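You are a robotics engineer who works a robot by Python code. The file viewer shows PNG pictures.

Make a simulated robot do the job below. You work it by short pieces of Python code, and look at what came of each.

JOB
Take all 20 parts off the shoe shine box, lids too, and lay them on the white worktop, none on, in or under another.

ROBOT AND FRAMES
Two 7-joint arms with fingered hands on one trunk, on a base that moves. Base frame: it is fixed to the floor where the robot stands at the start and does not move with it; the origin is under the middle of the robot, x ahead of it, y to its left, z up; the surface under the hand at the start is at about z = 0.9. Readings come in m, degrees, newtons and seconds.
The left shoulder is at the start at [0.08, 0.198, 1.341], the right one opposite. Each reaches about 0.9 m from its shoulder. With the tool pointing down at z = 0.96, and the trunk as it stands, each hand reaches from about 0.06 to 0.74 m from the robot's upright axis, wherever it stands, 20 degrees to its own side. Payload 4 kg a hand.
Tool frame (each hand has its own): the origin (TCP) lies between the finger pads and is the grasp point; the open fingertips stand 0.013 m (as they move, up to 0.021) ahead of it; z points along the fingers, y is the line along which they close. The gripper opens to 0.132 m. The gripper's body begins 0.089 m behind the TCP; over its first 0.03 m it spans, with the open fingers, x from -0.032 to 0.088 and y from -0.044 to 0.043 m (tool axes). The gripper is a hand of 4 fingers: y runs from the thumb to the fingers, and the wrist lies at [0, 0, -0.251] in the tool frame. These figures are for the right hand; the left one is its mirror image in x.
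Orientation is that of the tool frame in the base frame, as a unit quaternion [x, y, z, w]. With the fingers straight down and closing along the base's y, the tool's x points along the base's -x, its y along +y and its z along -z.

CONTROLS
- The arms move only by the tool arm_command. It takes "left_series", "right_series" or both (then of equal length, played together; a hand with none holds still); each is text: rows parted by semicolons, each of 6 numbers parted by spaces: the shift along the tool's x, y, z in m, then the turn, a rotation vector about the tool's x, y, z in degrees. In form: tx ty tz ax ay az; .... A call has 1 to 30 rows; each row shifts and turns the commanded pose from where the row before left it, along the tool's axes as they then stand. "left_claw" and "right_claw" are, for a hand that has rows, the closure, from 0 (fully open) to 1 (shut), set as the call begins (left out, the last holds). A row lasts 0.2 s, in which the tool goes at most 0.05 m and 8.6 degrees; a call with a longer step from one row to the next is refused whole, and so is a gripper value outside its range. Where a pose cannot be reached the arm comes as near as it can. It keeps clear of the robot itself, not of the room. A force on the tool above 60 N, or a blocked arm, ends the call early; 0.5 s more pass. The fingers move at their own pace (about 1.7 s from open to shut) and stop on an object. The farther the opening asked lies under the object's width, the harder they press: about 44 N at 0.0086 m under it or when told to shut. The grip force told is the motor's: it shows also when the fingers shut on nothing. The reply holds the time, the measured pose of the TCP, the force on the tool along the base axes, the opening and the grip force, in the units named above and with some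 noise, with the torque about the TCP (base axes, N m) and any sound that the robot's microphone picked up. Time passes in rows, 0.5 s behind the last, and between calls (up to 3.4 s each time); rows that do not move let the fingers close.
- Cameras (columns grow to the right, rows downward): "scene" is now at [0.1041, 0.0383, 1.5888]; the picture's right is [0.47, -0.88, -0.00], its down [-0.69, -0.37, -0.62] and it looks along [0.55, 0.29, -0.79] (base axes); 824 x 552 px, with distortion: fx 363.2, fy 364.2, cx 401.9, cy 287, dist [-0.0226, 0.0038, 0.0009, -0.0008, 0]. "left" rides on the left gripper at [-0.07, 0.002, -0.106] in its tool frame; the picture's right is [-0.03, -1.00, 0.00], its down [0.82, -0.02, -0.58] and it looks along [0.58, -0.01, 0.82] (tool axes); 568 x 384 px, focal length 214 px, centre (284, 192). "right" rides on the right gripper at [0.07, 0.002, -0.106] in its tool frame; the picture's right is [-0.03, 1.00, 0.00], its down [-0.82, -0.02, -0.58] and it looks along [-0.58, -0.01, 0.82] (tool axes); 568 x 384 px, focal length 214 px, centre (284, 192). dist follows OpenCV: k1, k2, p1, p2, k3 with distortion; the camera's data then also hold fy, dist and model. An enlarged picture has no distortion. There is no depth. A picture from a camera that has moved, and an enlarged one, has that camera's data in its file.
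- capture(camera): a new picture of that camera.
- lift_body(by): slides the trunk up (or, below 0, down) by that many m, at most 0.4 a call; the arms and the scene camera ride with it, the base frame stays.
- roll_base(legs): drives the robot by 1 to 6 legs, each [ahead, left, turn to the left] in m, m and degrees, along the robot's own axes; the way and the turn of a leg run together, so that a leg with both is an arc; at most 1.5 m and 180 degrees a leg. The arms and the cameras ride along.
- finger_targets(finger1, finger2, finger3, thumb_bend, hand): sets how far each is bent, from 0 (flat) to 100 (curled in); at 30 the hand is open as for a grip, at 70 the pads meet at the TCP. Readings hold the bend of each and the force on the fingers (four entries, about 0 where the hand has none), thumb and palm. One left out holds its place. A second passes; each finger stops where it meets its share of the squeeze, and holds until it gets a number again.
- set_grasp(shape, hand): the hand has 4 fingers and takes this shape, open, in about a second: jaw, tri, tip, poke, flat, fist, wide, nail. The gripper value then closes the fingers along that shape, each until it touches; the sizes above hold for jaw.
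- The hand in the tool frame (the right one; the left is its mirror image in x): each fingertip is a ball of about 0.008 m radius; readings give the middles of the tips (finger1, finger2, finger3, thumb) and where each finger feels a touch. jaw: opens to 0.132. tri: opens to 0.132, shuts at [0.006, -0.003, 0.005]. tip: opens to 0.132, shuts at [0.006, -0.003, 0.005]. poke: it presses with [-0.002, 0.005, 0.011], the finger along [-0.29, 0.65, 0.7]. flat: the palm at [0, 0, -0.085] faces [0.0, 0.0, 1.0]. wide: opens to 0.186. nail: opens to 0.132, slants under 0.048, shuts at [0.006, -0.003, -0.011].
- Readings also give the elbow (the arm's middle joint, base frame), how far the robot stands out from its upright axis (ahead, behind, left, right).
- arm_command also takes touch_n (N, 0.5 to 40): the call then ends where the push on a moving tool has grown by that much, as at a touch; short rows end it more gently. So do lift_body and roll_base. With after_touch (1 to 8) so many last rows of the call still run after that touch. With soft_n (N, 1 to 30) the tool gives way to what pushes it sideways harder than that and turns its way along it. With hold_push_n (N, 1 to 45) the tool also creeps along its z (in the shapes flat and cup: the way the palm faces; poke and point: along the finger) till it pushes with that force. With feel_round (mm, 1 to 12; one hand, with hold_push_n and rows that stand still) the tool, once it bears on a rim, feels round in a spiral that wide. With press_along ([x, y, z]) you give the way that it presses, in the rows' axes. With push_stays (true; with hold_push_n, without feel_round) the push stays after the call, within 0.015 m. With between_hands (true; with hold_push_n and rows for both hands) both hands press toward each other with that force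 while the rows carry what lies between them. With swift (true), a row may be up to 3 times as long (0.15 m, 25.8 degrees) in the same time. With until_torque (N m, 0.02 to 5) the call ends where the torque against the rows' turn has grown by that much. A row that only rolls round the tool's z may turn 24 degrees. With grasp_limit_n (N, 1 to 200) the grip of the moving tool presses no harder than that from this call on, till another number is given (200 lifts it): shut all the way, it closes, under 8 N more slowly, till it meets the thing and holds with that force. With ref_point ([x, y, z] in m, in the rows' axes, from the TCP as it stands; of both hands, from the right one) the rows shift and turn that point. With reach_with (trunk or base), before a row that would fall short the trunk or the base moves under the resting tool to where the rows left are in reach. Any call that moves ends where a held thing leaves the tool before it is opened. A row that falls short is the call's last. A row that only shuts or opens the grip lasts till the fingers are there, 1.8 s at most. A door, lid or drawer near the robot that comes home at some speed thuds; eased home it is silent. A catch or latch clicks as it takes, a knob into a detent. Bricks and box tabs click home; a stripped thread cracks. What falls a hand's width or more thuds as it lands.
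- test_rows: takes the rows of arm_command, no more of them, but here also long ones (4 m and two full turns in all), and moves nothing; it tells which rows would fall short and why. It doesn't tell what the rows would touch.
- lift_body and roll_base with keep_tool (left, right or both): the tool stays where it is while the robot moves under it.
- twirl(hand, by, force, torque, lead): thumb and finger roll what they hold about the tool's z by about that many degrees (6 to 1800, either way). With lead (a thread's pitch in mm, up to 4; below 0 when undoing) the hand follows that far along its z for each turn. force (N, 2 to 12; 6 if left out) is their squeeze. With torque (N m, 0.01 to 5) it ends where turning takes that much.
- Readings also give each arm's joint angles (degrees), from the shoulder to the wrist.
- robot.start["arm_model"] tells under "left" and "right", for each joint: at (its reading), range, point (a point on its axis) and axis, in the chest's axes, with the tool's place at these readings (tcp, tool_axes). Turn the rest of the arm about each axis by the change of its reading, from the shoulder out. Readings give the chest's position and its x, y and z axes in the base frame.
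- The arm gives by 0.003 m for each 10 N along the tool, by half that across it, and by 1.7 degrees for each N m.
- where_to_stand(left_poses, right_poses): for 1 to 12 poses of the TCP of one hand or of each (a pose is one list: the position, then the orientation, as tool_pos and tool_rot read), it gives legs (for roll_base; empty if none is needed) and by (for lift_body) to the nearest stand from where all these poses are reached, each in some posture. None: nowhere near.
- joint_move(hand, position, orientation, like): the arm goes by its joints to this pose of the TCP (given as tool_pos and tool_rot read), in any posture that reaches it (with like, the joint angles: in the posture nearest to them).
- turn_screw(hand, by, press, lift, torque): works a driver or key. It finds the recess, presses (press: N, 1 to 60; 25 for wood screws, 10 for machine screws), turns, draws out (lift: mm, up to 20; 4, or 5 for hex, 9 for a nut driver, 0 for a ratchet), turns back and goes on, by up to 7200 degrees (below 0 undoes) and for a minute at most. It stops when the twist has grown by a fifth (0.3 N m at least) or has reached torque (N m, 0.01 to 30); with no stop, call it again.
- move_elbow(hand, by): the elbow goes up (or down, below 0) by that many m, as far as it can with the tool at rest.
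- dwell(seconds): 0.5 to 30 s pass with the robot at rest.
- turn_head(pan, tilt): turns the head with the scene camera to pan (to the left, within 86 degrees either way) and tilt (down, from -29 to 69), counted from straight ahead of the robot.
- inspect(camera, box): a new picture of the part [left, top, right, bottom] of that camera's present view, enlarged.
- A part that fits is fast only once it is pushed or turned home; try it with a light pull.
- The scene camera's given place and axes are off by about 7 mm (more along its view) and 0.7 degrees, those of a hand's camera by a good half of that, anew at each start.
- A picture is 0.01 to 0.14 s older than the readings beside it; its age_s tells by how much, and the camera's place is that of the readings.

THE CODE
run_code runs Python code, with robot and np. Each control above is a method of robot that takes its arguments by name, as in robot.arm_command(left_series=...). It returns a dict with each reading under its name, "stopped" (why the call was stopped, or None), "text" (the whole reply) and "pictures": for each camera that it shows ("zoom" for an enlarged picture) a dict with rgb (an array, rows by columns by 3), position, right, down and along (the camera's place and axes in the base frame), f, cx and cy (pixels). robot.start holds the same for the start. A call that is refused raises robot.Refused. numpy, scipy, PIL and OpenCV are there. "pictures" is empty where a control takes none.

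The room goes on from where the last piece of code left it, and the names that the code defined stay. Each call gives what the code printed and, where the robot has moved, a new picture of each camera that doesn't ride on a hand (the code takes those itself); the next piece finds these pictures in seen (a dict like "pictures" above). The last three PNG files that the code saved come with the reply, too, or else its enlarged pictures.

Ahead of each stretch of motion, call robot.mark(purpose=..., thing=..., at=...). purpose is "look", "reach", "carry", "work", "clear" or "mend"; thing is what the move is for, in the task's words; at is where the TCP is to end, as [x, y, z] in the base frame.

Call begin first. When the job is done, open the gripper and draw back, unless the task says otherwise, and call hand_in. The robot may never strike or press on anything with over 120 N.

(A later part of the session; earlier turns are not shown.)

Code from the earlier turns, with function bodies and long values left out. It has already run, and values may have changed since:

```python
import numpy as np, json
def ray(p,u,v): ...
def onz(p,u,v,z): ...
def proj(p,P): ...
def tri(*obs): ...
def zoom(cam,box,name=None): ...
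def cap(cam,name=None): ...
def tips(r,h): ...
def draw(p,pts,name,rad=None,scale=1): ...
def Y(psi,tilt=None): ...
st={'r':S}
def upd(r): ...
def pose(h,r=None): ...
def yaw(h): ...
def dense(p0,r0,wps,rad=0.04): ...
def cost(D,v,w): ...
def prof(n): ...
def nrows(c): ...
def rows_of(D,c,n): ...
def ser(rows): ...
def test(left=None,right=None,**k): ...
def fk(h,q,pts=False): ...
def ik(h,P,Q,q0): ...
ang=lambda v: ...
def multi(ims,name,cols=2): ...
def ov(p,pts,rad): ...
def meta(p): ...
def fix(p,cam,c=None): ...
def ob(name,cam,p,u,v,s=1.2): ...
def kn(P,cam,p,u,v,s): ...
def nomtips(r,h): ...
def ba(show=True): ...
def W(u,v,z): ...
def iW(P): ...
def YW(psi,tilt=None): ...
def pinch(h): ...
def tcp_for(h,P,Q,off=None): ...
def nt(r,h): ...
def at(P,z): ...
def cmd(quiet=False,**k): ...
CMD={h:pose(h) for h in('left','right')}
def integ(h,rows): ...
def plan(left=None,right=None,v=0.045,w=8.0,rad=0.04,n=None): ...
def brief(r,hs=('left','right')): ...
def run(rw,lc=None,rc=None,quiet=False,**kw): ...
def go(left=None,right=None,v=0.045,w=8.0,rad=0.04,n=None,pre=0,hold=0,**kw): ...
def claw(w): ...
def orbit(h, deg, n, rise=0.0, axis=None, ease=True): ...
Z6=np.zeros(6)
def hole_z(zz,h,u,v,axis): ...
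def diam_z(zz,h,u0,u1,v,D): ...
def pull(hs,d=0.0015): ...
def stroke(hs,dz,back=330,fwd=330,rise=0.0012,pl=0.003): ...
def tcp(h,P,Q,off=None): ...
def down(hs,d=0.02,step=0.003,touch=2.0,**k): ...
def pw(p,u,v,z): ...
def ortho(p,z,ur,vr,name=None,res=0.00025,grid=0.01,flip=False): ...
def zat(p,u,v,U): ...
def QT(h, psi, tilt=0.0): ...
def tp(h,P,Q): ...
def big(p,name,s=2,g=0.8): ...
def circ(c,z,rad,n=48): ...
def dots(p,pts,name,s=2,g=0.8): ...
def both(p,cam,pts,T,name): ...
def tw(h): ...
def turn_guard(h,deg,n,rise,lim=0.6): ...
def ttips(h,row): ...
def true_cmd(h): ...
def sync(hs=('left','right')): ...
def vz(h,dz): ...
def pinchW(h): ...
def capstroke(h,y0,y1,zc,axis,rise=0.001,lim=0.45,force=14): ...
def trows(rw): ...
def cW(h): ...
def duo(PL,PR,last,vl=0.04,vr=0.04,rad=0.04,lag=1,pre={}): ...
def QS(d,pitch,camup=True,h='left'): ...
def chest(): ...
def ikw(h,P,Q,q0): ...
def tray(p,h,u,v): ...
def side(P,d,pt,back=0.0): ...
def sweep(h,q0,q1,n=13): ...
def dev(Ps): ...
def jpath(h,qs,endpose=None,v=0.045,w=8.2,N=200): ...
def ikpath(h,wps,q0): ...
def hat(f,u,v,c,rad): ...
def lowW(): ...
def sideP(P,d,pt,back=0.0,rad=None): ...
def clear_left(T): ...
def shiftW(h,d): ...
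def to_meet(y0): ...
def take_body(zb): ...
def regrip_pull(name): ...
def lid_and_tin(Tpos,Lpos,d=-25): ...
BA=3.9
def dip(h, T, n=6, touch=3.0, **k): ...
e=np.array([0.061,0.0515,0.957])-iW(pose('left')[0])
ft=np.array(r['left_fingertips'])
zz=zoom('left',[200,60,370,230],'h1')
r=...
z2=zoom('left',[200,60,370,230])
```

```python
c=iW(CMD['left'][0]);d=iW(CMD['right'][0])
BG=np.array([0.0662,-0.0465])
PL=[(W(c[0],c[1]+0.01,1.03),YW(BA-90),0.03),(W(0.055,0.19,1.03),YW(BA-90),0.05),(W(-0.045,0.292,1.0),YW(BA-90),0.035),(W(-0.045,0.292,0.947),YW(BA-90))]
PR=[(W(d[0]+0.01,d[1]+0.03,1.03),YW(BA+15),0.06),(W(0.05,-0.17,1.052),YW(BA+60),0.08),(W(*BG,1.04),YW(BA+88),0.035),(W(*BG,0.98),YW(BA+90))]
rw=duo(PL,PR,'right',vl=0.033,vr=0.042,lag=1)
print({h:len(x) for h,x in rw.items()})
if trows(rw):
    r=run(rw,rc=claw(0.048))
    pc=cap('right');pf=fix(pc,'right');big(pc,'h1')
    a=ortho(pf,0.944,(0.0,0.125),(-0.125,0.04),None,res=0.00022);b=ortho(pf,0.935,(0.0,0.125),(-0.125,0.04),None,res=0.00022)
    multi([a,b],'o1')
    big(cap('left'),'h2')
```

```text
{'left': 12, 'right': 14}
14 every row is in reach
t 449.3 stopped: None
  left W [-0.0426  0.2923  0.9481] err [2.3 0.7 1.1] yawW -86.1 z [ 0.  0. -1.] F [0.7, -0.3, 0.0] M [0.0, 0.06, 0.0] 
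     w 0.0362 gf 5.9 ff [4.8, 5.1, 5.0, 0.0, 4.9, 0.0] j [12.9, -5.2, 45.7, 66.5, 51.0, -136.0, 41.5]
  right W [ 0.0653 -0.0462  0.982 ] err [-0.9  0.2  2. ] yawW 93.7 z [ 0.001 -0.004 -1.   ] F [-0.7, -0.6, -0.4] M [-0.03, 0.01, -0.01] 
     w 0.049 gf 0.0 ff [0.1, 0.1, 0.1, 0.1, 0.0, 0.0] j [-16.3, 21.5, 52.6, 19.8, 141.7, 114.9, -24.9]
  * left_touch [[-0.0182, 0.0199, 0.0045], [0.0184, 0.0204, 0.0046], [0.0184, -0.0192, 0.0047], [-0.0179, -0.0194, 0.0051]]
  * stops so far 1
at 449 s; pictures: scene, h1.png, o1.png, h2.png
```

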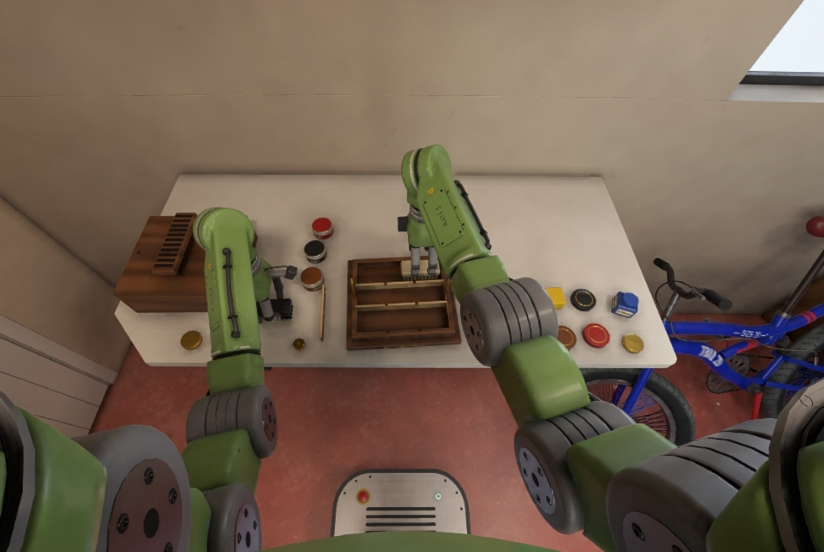

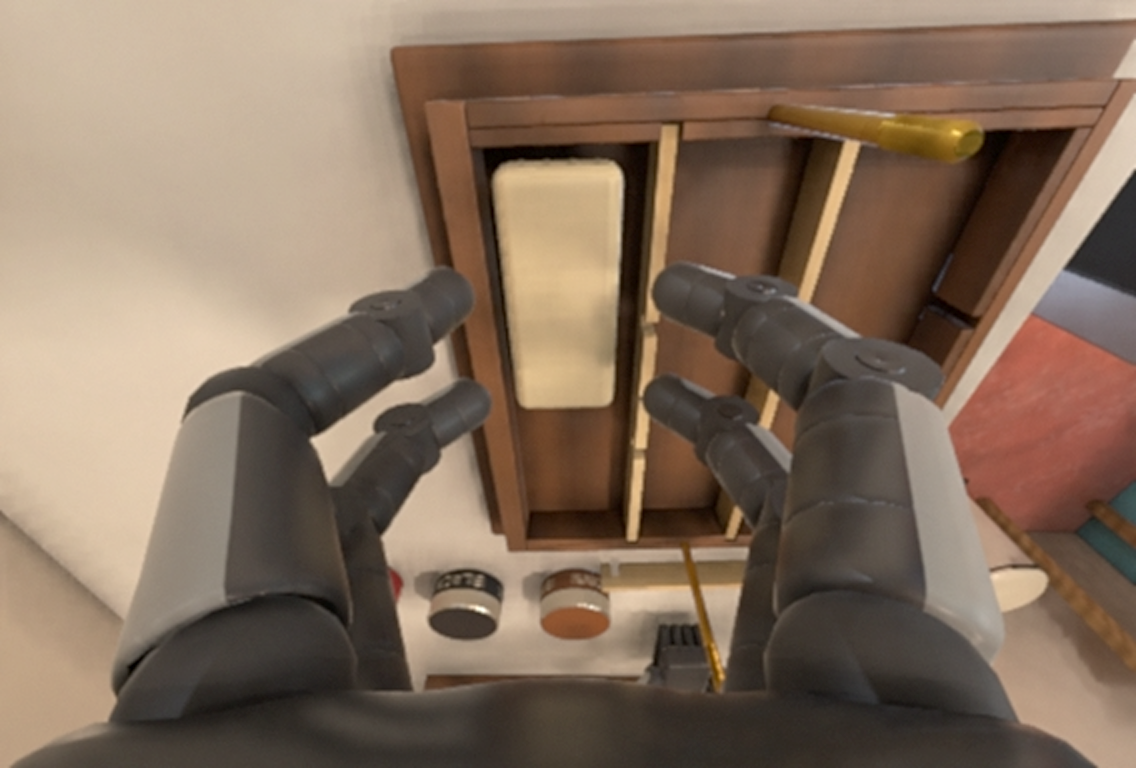

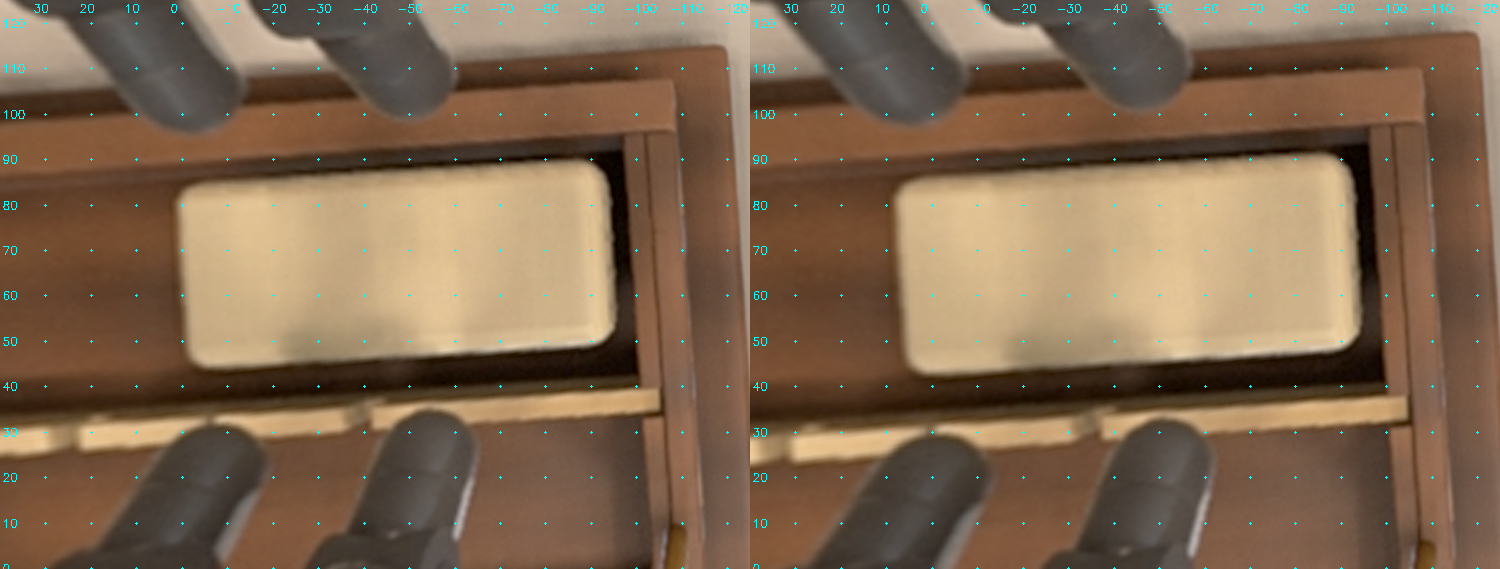

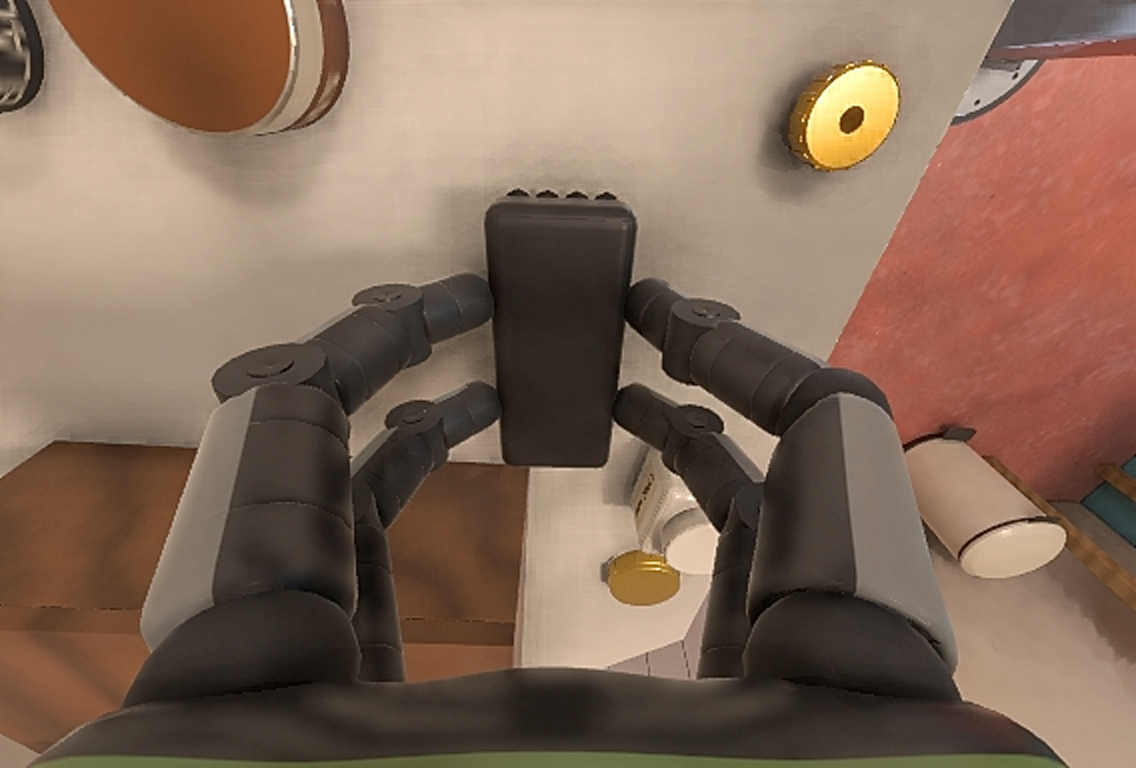

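```python
r=down(['left'],0.016,step=0.002,touch=2.0)
robot.mark(purpose='reach',thing='beige brush',at=list(W(0.0665,-0.0467,0.950)))
e=np.array([0.0665,-0.0467,0.957])-iW(pose('right')[0])
r=run({'right':[shiftW('right',e/5)]*5+[vz('right',-0.002)]*6},touch_n=2.5)
print(r['right_finger forces'],tw('right'),r['right_fingertips'])
if iW(pose('right')[0])[2]<0.9525:
    r=run({'right':[Z6]},rc=1.0,grasp_limit_n=6)
    print(tw('right'),r['right_fingertips']);sync(('right',))
    ft=np.array(r['right_fingertips'])
    for f,t in zip(ft,r['right_touch']):
        if t is not None: d=np.array(t)-f;print(d.round(4),np.degrees(np.arctan2(d[2],abs(d[1]))).round(0))
    zz=zoom('right',[200,60,370,230],'h1')
```

```text
t 451.3 stopped: stopped in row 8 (left hand): the force on the tool changed by as much as was asked; the commanded pose now lies on the row's line, as far along as the tool got
  left W [-0.0454  0.2923  0.9357] err [-0.4  0.2  4.7] yawW -86.1 z [-0.003  0.    -1.   ] F [0.0, -0.4, 0.4] M [0.02, 0.02, 0.0] 
     w 0.0363 gf 5.8 ff [5.1, 5.3, 5.2, 0.0, 5.2, 0.0] j [12.8, -5.3, 44.0, 66.8, 49.3, -133.5, 39.9]
  * left_touch [[-0.0183, 0.0203, 0.0056], [0.019, 0.0197, 0.0053], [0.0174, -0.02, 0.0051], [-0.0185, -0.0195, 0.0044]]
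  * stops so far 1
  * stopped in row 8 (left hand) the force on the tool changed by as much as was asked; the commanded pose now lies on the row's line, as far along as the tool got
t 454.0 stopped: stopped in row 11 (right hand): the force on the tool changed by as much as was asked; the commanded pose now lies on the row's line, as far along as the tool got
  right W [ 0.0668 -0.0474  0.951 ] err [-0.4 -0.4  7.8] yawW 93.7 z [ 0.004 -0.004 -1.   ] F [0.0, 0.4, 2.1] M [0.04, -0.05, -0.01] 
     w 0.0492 gf 0.0 ff [0.0, 0.0, 1.5, 0.1, 0.0, 0.1] j [-16.2, 22.8, 46.7, 20.8, 144.5, 109.5, -22.3]
  * left_touch [[-0.0176, 0.0194, 0.0053], [0.0184, 0.0193, 0.0042], [0.0181, -0.0204, 0.0055], [-0.0178, -0.0194, 0.0053]]
  * right_touch [None, None, [-0.0196, -0.0325, 0.0144], None]
  * stops so far 1
  * stopped in row 11 (right hand) the force on the tool changed by as much as was asked; the commanded pose now lies on the row's line, as far along as the tool got
[0.0, 0.0, 1.5, 0.1, 0.0, 0.1] [None, None, array([ 0.0981, -0.0258,  0.9366]), None] [[0.018, 0.0314, 0.0056], [-0.0177, 0.0323, 0.0054], [-0.018, -0.0321, 0.0053], [0.019, -0.0323, 0.0047]]
t 455.1 stopped: None
  right W [ 0.0666 -0.0467  0.9509] err [-0.4  1.4  0.7] yawW 93.8 z [-0.    -0.006 -1.   ] F [0.1, 0.2, 1.1] M [0.02, -0.03, 0.0] 
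     w 0.037 gf 6.0 ff [4.7, 4.7, 4.6, 0.1, 5.3, 0.1] j [-16.2, 22.9, 46.6, 20.7, 144.5, 109.5, -22.3]
  * left_mean force [0.18, -0.08, 0.59]
  * left_touch [[-0.0184, 0.0201, 0.0049], [0.018, 0.0203, 0.0053], [0.0177, -0.0201, 0.0046], [-0.0179, -0.0198, 0.0047]]
  * right_mean force [0.49, 0.16, 1.64]
  * right_touch [[0.0173, 0.0191, 0.0045], [-0.0177, 0.0194, 0.0047], [-0.0178, -0.0206, 0.005], [0.0185, -0.021, 0.0059]]
  * stops so far 1
[array([ 0.0487, -0.0653,  0.9465]), array([ 0.0461, -0.0304,  0.9461]), array([ 0.086 , -0.0276,  0.9458]), array([ 0.0888, -0.0638,  0.9451])] [[0.0185, 0.026, 0.0049], [-0.0176, 0.0259, 0.0056], [-0.0173, -0.0257, 0.0051], [0.0191, -0.026, 0.0056]]
[-0.0012 -0.0069 -0.0004] -3.0
[-0.0001 -0.0065 -0.0009] -8.0
[-0.0005  0.0051 -0.0001] -1.0
[-0.0006  0.005   0.0003] 3.0
at 455 s; pictures: scene, h1.png
```

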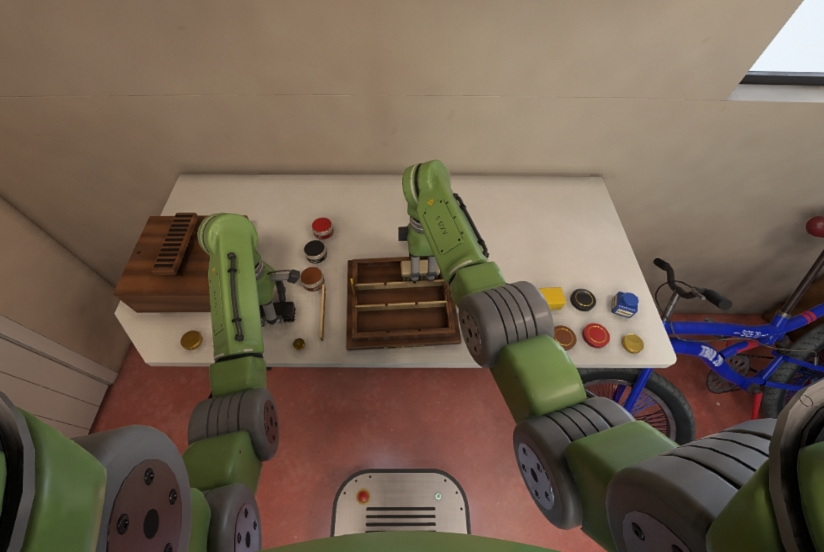

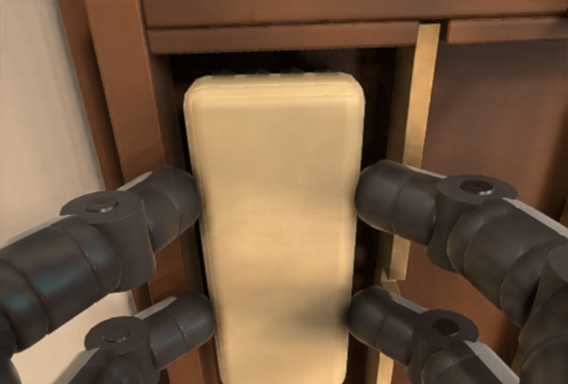

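```python
robot.mark(purpose='carry',thing='beige brush',at=list(W(-0.045,-0.258,0.937)))
r=run({'right':[vz('right',0.003),vz('right',0.006),vz('right',0.009),vz('right',0.011),vz('right',0.011)],'left':[Z6]*2+[vz('left',0.008),vz('left',0.014),vz('left',0.016)]},lc=claw(0.056))
z2=zoom('right',[200,60,370,230]);multi([zz['rgb'],z2['rgb']],'h1')
ok=min(r['right_finger forces'][i] for i in (0,1,2,4))>3 and max(t[2] for t in r['right_touch'])<0.0066 and not r['stopped']
print(ok)
c=iW(CMD['left'][0]);d=iW(CMD['right'][0])
PL=[(W(c[0],c[1],1.03),YW(BA-90),0.03),(W(-0.06,0.30,1.075),YW(BA-90))]
PR=[(W(d[0]+0.002,d[1]-0.01,1.03),YW(BA+90),0.03),(W(0.066,-0.19,1.03),YW(BA+90),0.04),(W(-0.045,-0.258,1.0),YW(BA+90),0.035),(W(-0.045,-0.258,0.947),YW(BA+90))]
rw=duo(PL,PR,None,vl=0.03,vr=0.033)
print({h:len(x) for h,x in rw.items()})
if ok and trows(rw):
    r=run(rw)
    big(cap('right'),'h2')
    z=zoom('scene',[335,250,475,355],'z1');zf=fix(z,'scene')
    ortho(zf,0.9325,(-0.125,0.125),(-0.14,0.14),'o1',res=0.0003);
```

```text
t 457.4 stopped: None
  right W [ 0.0683 -0.0477  0.9916] err [1.5 0.8 1.3] yawW 93.8 z [ 0.001 -0.004 -1.   ] F [0.3, -0.1, -0.3] M [-0.01, 0.01, -0.01] 
     w 0.0365 gf 6.1 ff [5.0, 5.3, 5.3, 0.0, 5.2, 0.0] j [-16.0, 21.8, 53.2, 20.1, 140.7, 116.6, -26.3]
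  left W [-0.0454  0.2902  0.9748] err [ 0.1 -1.5  0.1] yawW -86.1 z [-0.003  0.    -1.   ] F [0.1, 1.2, -0.2] M [0.0, 0.02, -0.02] 
     w 0.0551 gf 0.1 ff [0.1, 0.0, 0.0, 0.0, 0.1, 0.1] j [12.6, -7.7, 52.3, 65.4, 55.4, -141.9, 46.1]
  * right_touch [[0.018, 0.0205, 0.005], [-0.0184, 0.0198, 0.0056], [-0.019, -0.0196, 0.0061], [0.0192, -0.0194, 0.0047]]
  * stops so far 1
True
{'left': 5, 'right': 12}
12 every row is in reach
t 460.9 stopped: None
  left W [-0.0589  0.2988  1.0735] err [ 1.3 -1.  -1.5] yawW -86.1 z [-0.003  0.    -1.   ] F [-0.1, 0.9, 0.0] M [0.01, -0.02, 0.03] 
     w 0.055 gf 0.1 ff [0.1, 0.0, 0.0, 0.0, 0.1, 0.0] j [14.4, -15.8, 79.6, 53.0, 69.7, -159.0, 58.6]
  right W [-0.0437 -0.259   0.9478] err [ 1.4 -0.7  0.8] yawW 93.7 z [-0.003  0.    -1.   ] F [-0.4, 0.4, -0.3] M [0.0, 0.02, -0.02] 
     w 0.0365 gf 6.2 ff [5.0, 5.3, 5.2, 0.0, 5.0, 0.0] j [8.4, -20.1, 79.0, 35.9, 141.1, 116.3, -50.4]
  * right_touch [[0.0174, 0.0196, 0.0049], [-0.0176, 0.0208, 0.0048], [-0.0175, -0.0203, 0.0049], [0.0187, -0.0198, 0.0044]]
  * stops so far 1
at 461 s; pictures: scene, h2.png, z1.png, o1.png
```

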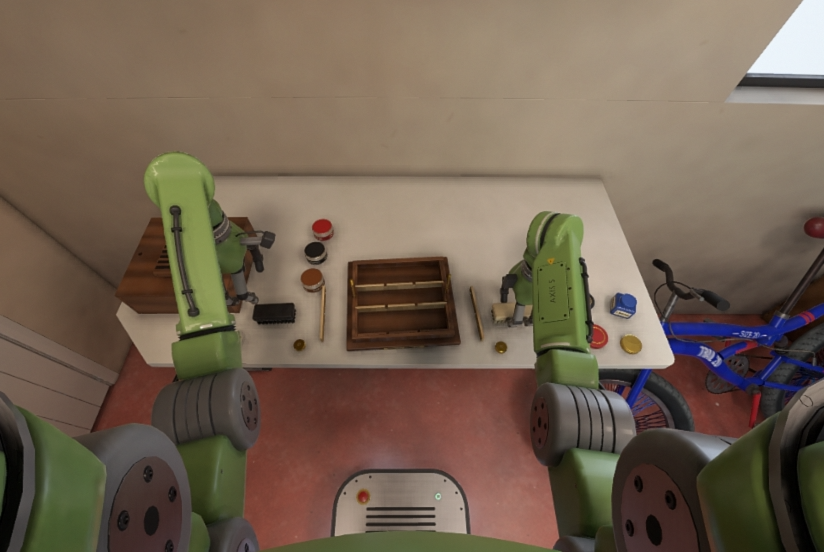

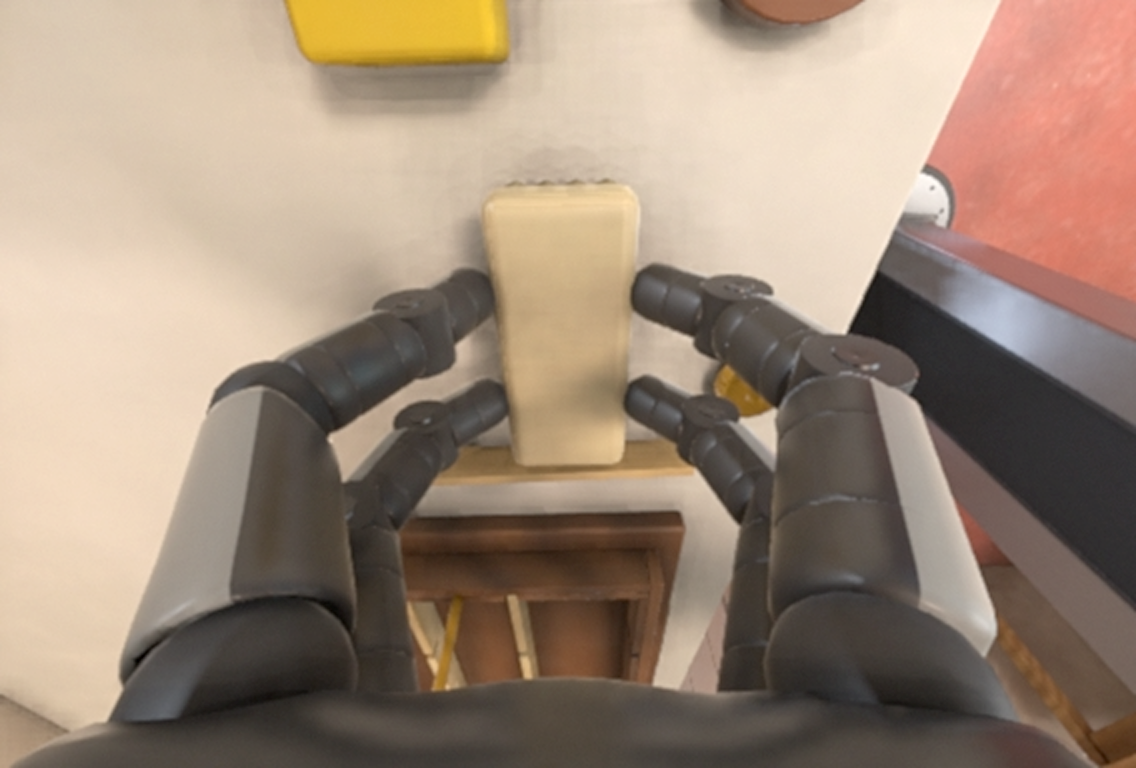

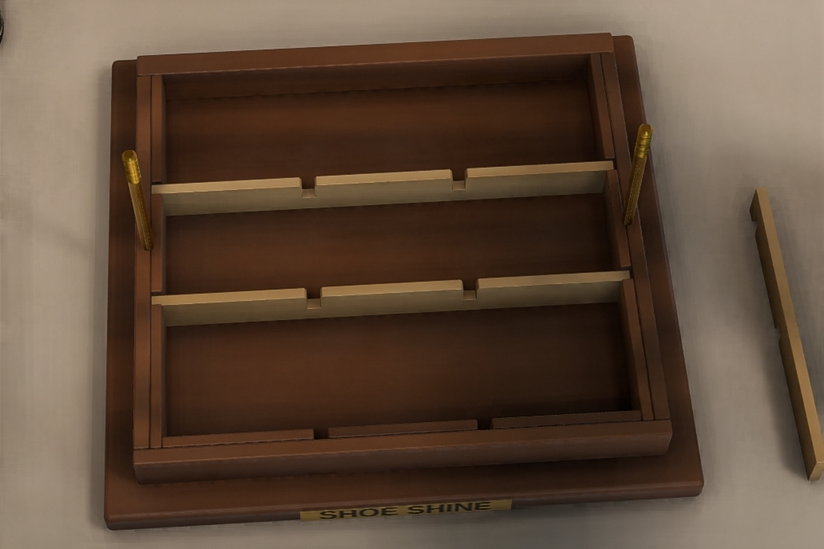

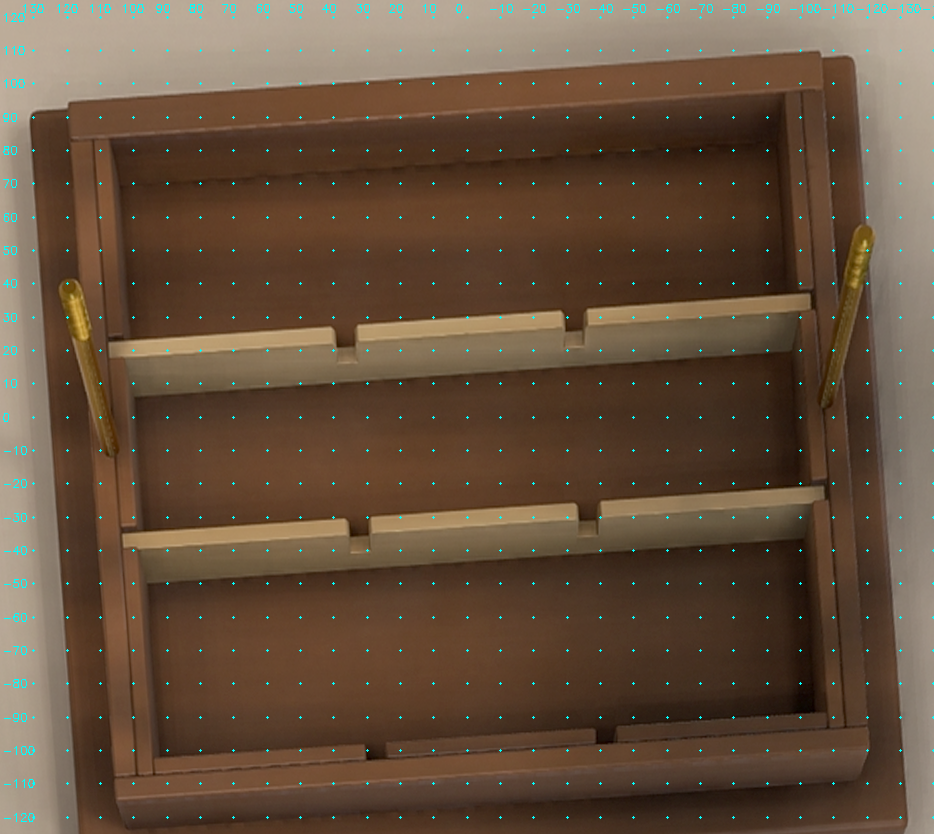

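```python
r=down(['right'],0.016,step=0.002,touch=2.0)
assert r['stopped'] and iW(pose('right')[0])[2]<0.94
robot.mark(purpose='clear',thing='beige brush',at=list(CMD['right'][0]+[0,0,0.036]))
r=run({'right':[Z6]*2+[vz('right',0.008),vz('right',0.014),vz('right',0.016)]},rc=claw(0.056),quiet=True)
d=iW(CMD['right'][0])
CF=np.array([0.0282,0.002])
PR=[(W(d[0],d[1]+0.02,1.048),YW(BA+90),0.05),(W(*CF,1.048),YW(BA+90),0.04),(W(*CF,0.965),YW(BA+90))]
rw=duo(None,PR,None,vr=0.042)
if trows(rw):
    robot.mark(purpose='reach',thing='cross divider (far)',at=list(W(*CF,0.934)))
    r=run(rw,rc=claw(0.026))
    pc=cap('right');pf=fix(pc,'right');big(pc,'h1')
    ortho(pf,0.935,(-0.06,0.11),(-0.11,0.125),'o1',res=0.00025);
```

```text
t 463.0 stopped: stopped in row 8 (right hand): the force on the tool changed by as much as was asked; the commanded pose now lies on the row's line, as far along as the tool got
  right W [-0.0457 -0.2579  0.9357] err [-0.7 -0.   4.7] yawW 93.7 z [-0.001 -0.001 -1.   ] F [0.1, -0.2, -0.3] M [-0.01, -0.04, 0.0] 
     w 0.0365 gf 6.0 ff [5.1, 5.3, 5.1, 0.0, 5.4, 0.0] j [8.5, -19.6, 77.1, 36.1, 142.1, 114.5, -49.5]
  * right_touch [[0.0182, 0.0202, 0.0047], [-0.0175, 0.0203, 0.0048], [-0.0178, -0.0199, 0.0047], [0.0194, -0.0197, 0.0052]]
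  * stops so far 1
  * stopped in row 8 (right hand) the force on the tool changed by as much as was asked; the commanded pose now lies on the row's line, as far along as the tool got
11 every row is in reach
t 468.2 stopped: None
  right W [0.0278 0.0022 0.9625] err [-0.4  0.2 -2.5] yawW 93.7 z [-0.004 -0.001 -1.   ] F [0.0, 0.3, -0.2] M [-0.03, -0.02, 0.02] 
     w 0.0259 gf 0.1 ff [0.0, 0.0, 0.0, 0.0, 0.0, 0.0] j [-22.6, 16.8, 45.9, 34.4, 139.1, 119.9, -21.4]
  * stops so far 1
at 468 s; pictures: scene, h1.png, o1.png
```

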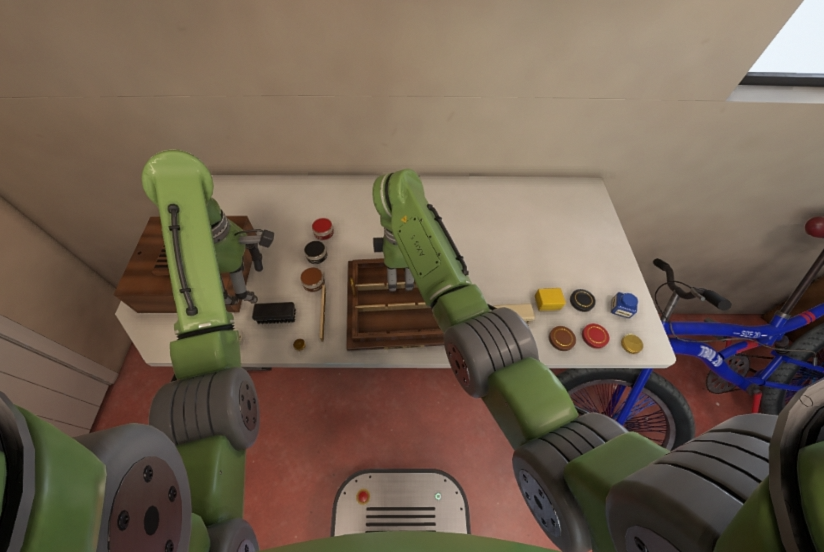

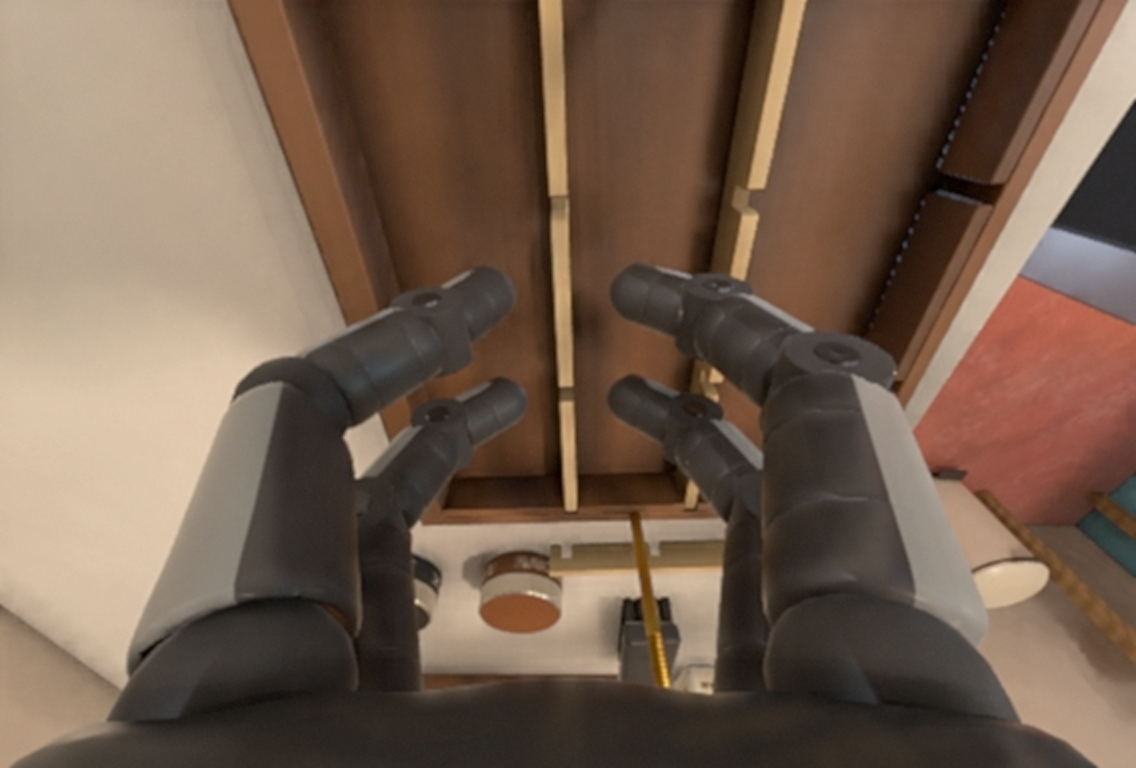

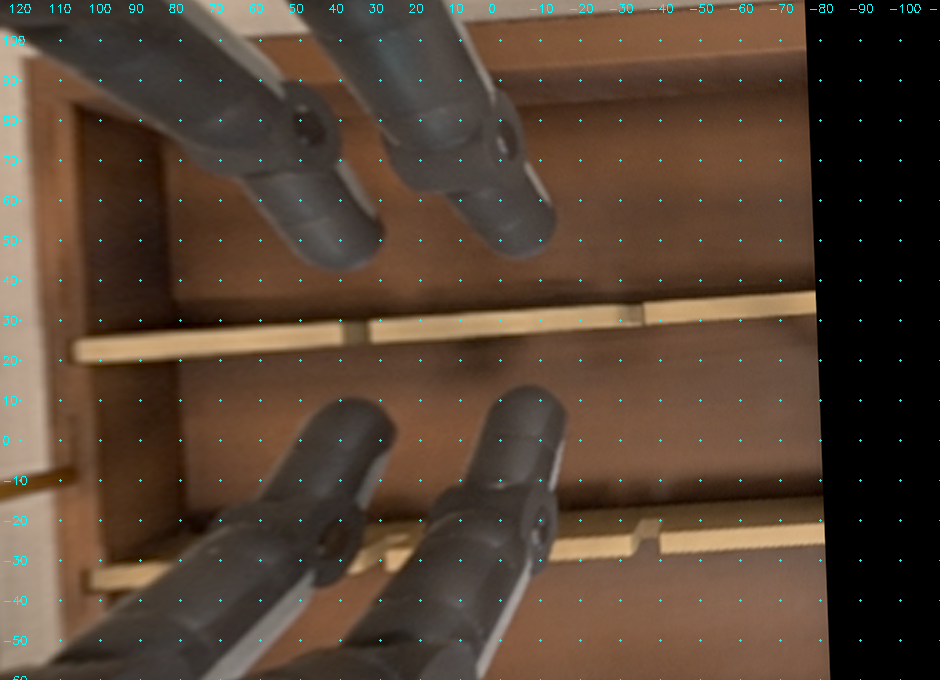

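```python
def pull_divider(T,name,dest):
    r=dip('right',T)
    if r['stopped']: return False
    r=run({'right':[Z6]},rc=1.0,grasp_limit_n=8);print(tw('right'));sync(('right',))
    if min(r['right_finger forces'][i] for i in (0,1,2,4))<3: return False
    robot.mark(purpose='carry',thing=name,at=list(dest))
    r=run({'right':[vz('right',0.003)]*2+[vz('right',0.005)]*5},touch_n=5)
    return not r['stopped']
DF=(0.115,-0.265)
ok=pull_divider((0.0288,0.0018,0.934),'cross divider (far)',W(*DF,0.92))
big(cap('right'),'h1');z=zoom('scene',[335,250,475,355],'z1')
d=iW(CMD['right'][0])
PR=[(W(d[0]+0.004,d[1],1.035),YW(BA+90),0.035),(W(0.095,-0.10,1.04),YW(BA+90),0.07),(W(*DF,1.0),YW(BA+90),0.04),(W(*DF,0.93),YW(BA+90))]
rw=duo(None,PR,None,vr=0.036);print(ok,trows(rw))
ikpath('right',PR,st['r']['right_joint angles'])
```

```text
t 469.7 stopped: None
  right W [0.0289 0.0016 0.9353] err [-0.2 -0.  -1.2] yawW 93.7 z [-0.001 -0.001 -1.   ] F [-0.5, 0.6, 0.1] M [-0.03, -0.06, 0.02] 
     w 0.0259 gf 0.2 ff [0.0, 0.0, 0.0, 0.0, 0.0, 0.0] j [-22.4, 18.1, 41.1, 34.4, 142.0, 114.7, -18.8]
  * stops so far 1
t 471.4 stopped: None
  right W [0.0285 0.0017 0.9353] err [-0.6 -0.  -1.2] yawW 93.8 z [-0.001 -0.001 -1.   ] F [-0.2, 0.2, 0.6] M [-0.02, 0.03, 0.01] 
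     w 0.0012 gf 8.0 ff [6.7, 7.5, 6.6, 0.0, 7.7, 0.1] j [-22.4, 18.0, 41.2, 34.5, 142.0, 114.7, -18.8]
  * left_mean force [-0.3, 0.16, -0.21]
  * right_mean force [-0.07, -0.24, 0.16]
  * right_touch [[0.0175, 0.003, 0.0049], [-0.0176, 0.0022, 0.0053], [-0.0183, -0.0022, 0.005], [0.0193, -0.0014, 0.0059]]
  * stops so far 1
[array([ 0.0267, -0.016 ,  0.9304]), array([0.0252, 0.0191, 0.93  ]), array([0.0295, 0.0201, 0.9303]), array([ 0.0312, -0.0175,  0.9294])]
t 473.2 stopped: None
  right W [0.0301 0.0015 0.9686] err [0.6 1.1 1.7] yawW 93.7 z [-0.001 -0.001 -1.   ] F [-0.2, 0.1, -0.5] M [-0.01, -0.04, -0.01] 
     w 0.0013 gf 8.2 ff [7.3, 7.0, 6.9, 0.0, 7.5, 0.1] j [-22.3, 16.9, 46.1, 34.6, 138.7, 120.6, -22.2]
  * right_touch [[0.018, 0.0031, 0.0046], [-0.0182, 0.0031, 0.0044], [-0.0174, -0.0022, 0.0051], [0.0191, -0.0019, 0.0043]]
  * stops so far 1
13 every row is in reach
True True
[0.029 0.001 0.967] [-22.  17.  46.  34. 139. 120. -22.] 0.0
[ 0.032 -0.     1.011] [-22.  17.  52.  33. 135. 128. -27.] 0.0
[ 0.054 -0.033  1.037] [-18.  20.  54.  29. 133. 130. -33.] 0.0
[ 0.089 -0.102  1.036] [-10.  26.  49.  26. 135. 127. -38.] 0.0
[ 0.108 -0.21   1.013] [  1.  30.  44.  24. 139. 120. -46.] 0.0
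[ 0.115 -0.264  0.976] [  7.  35.  34.  22. 144. 111. -46.] 0.0
[ 0.115 -0.265  0.93 ] [  7.  39.  24.  21. 148. 102. -42.] 0.0
at 473 s; pictures: scene, h1.png, z1.png
```

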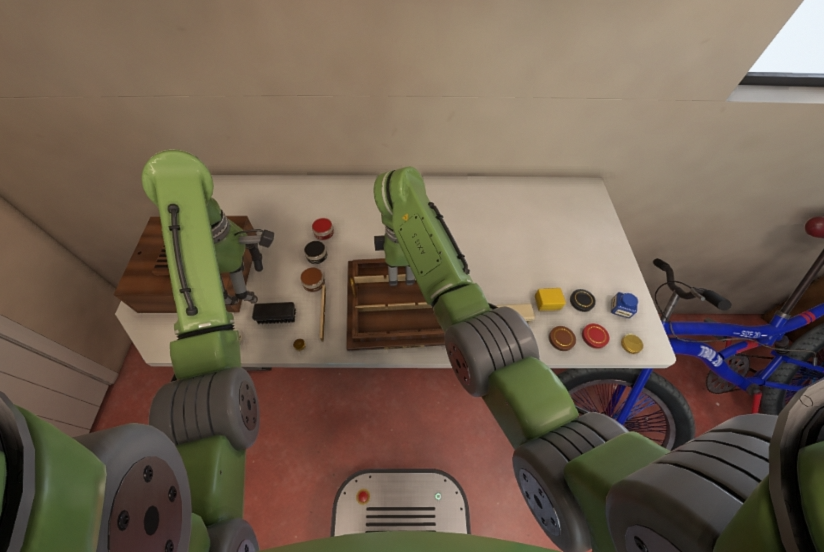

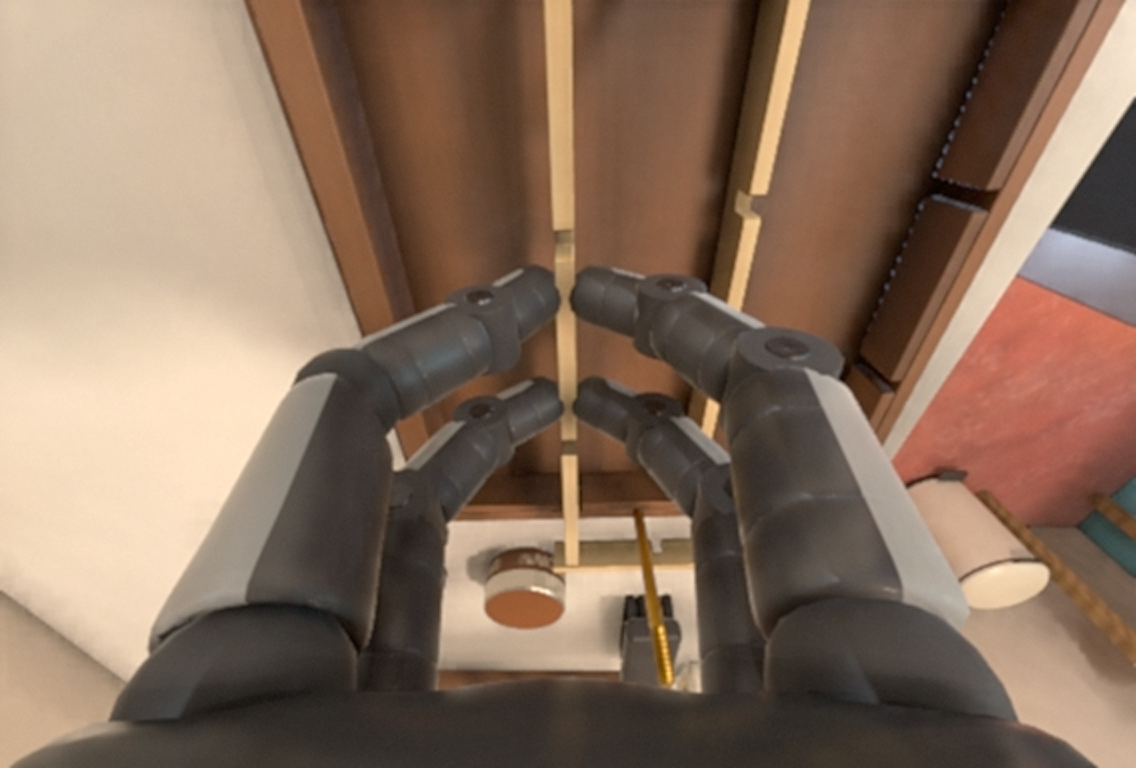

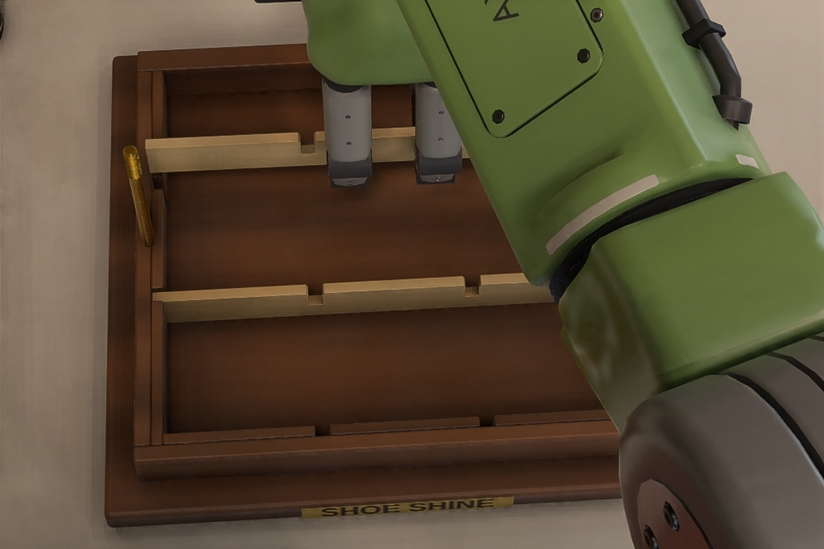

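```python
r=run(rw)
assert not r['stopped']
r=down(['right'],0.016,step=0.002,touch=2.0)
big(cap('right'),'h1')
```

```text
t 476.4 stopped: None
  right W [ 0.1159 -0.2678  0.9277] err [ 1.3 -2.6 -2.3] yawW 93.7 z [-0.003  0.    -1.   ] F [0.3, 0.7, -0.6] M [-0.02, -0.01, 0.0] 
     w 0.0013 gf 7.9 ff [7.3, 6.8, 6.9, 0.0, 7.3, 0.0] j [7.1, 38.4, 24.3, 22.1, 148.2, 102.2, -42.1]
  * right_touch [[0.0179, 0.0034, 0.0046], [-0.0185, 0.004, 0.005], [-0.0181, -0.0025, 0.0058], [0.0193, -0.0013, 0.0051]]
  * stops so far 1
t 478.1 stopped: stopped in row 6 (right hand): the force on the tool changed by as much as was asked; the commanded pose now lies on the row's line, as far along as the tool got
  right W [ 0.1168 -0.266   0.9213] err [ 1.9 -0.7  7.3] yawW 93.7 z [-0.003  0.    -1.   ] F [0.5, -0.3, 0.7] M [-0.04, 0.0, 0.01] 
     w 0.0019 gf 7.7 ff [7.3, 7.4, 7.6, 0.0, 7.1, 0.1] j [6.9, 39.4, 22.4, 21.8, 148.9, 100.6, -41.2]
  * right_touch [[0.0181, 0.003, 0.005], [-0.0181, 0.0024, 0.0049], [-0.0176, -0.0017, 0.0056], [0.0201, -0.0014, 0.0047]]
  * stops so far 1
  * stopped in row 6 (right hand) the force on the tool changed by as much as was asked; the commanded pose now lies on the row's line, as far along as the tool got
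at 478 s; pictures: scene, h1.png
```

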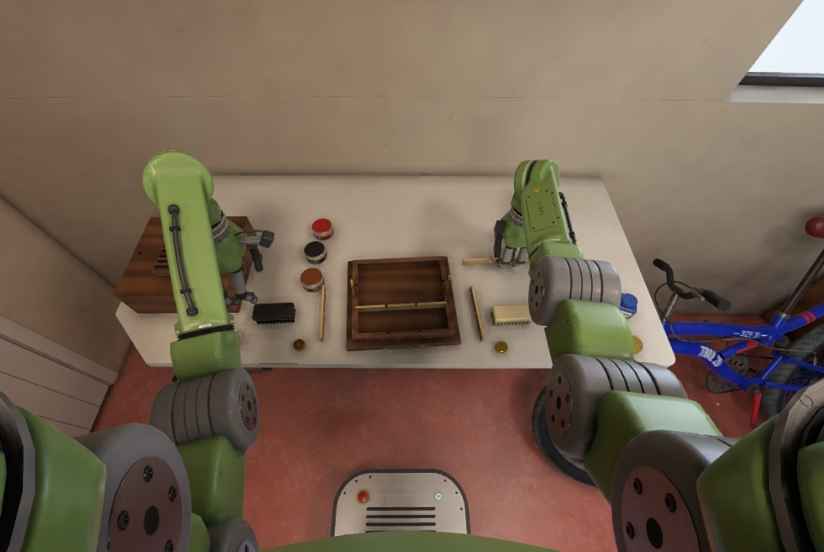

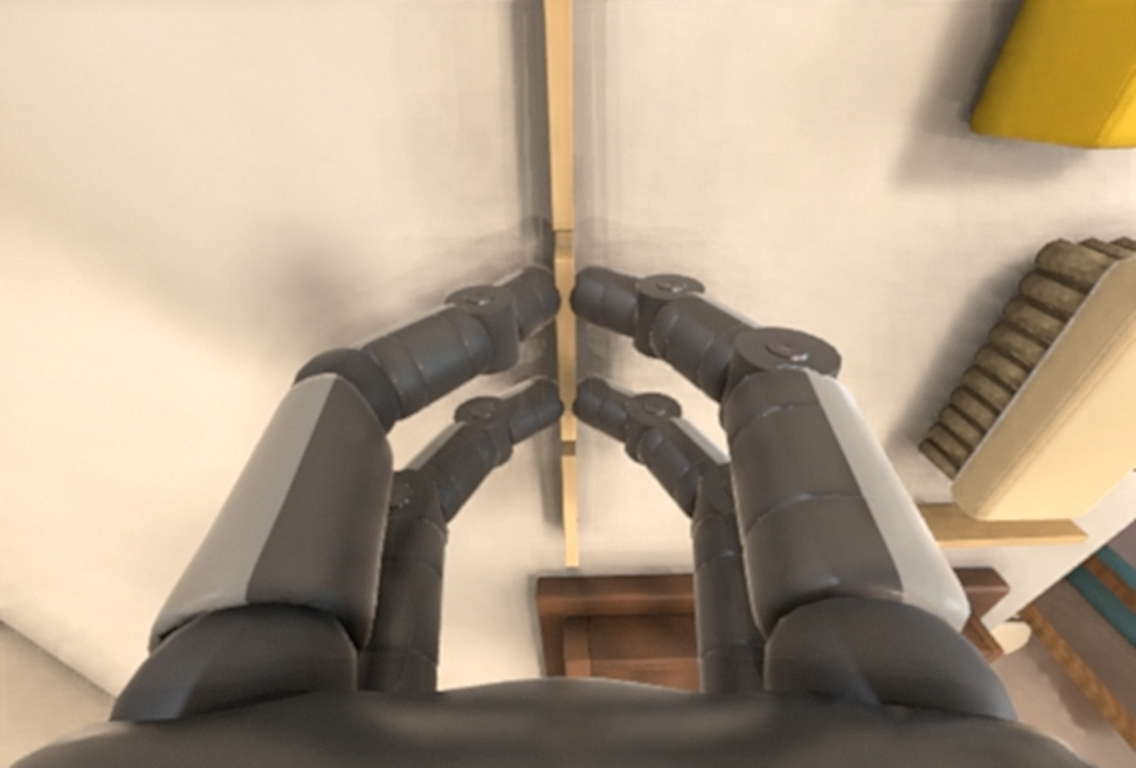

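```python
robot.mark(purpose='clear',thing='cross divider (far)',at=list(CMD['right'][0]+[0,0,0.03]))
r=run({'right':[Z6]*2+[vz('right',0.01),vz('right',0.02)]},rc=claw(0.026),quiet=True)
d=iW(CMD['right'][0])
CN=np.array([-0.0293,-0.0025])
PR=[(W(d[0]-0.005,d[1]+0.01,1.01),YW(BA+90),0.04),(W(0.06,-0.17,1.052),YW(BA+90),0.06),(W(*CN,1.052),YW(BA+90),0.04),(W(*CN,0.965),YW(BA+90))]
rw=duo(None,PR,None,vr=0.042)
if trows(rw):
    robot.mark(purpose='reach',thing='cross divider (near)',at=list(W(*CN,0.934)))
    r=run(rw)
    pc=cap('right');pf=fix(pc,'right');big(pc,'h1')
    ortho(pf,0.935,(-0.11,0.06),(-0.11,0.125),'o1',res=0.00025);
```

```text
12 every row is in reach
t 483.2 stopped: None
  right W [-0.0316 -0.0034  0.9675] err [-2.1 -1.2  2.5] yawW 93.7 z [-0.004 -0.001 -1.   ] F [0.3, 0.2, 0.4] M [-0.01, 0.04, 0.02] 
     w 0.0258 gf 0.1 ff [0.1, 0.0, 0.1, 0.0, 0.1, 0.0] j [-24.9, -0.3, 57.8, 44.2, 134.7, 127.3, -23.6]
  * stops so far 1
at 483 s; pictures: scene, h1.png, o1.png
```

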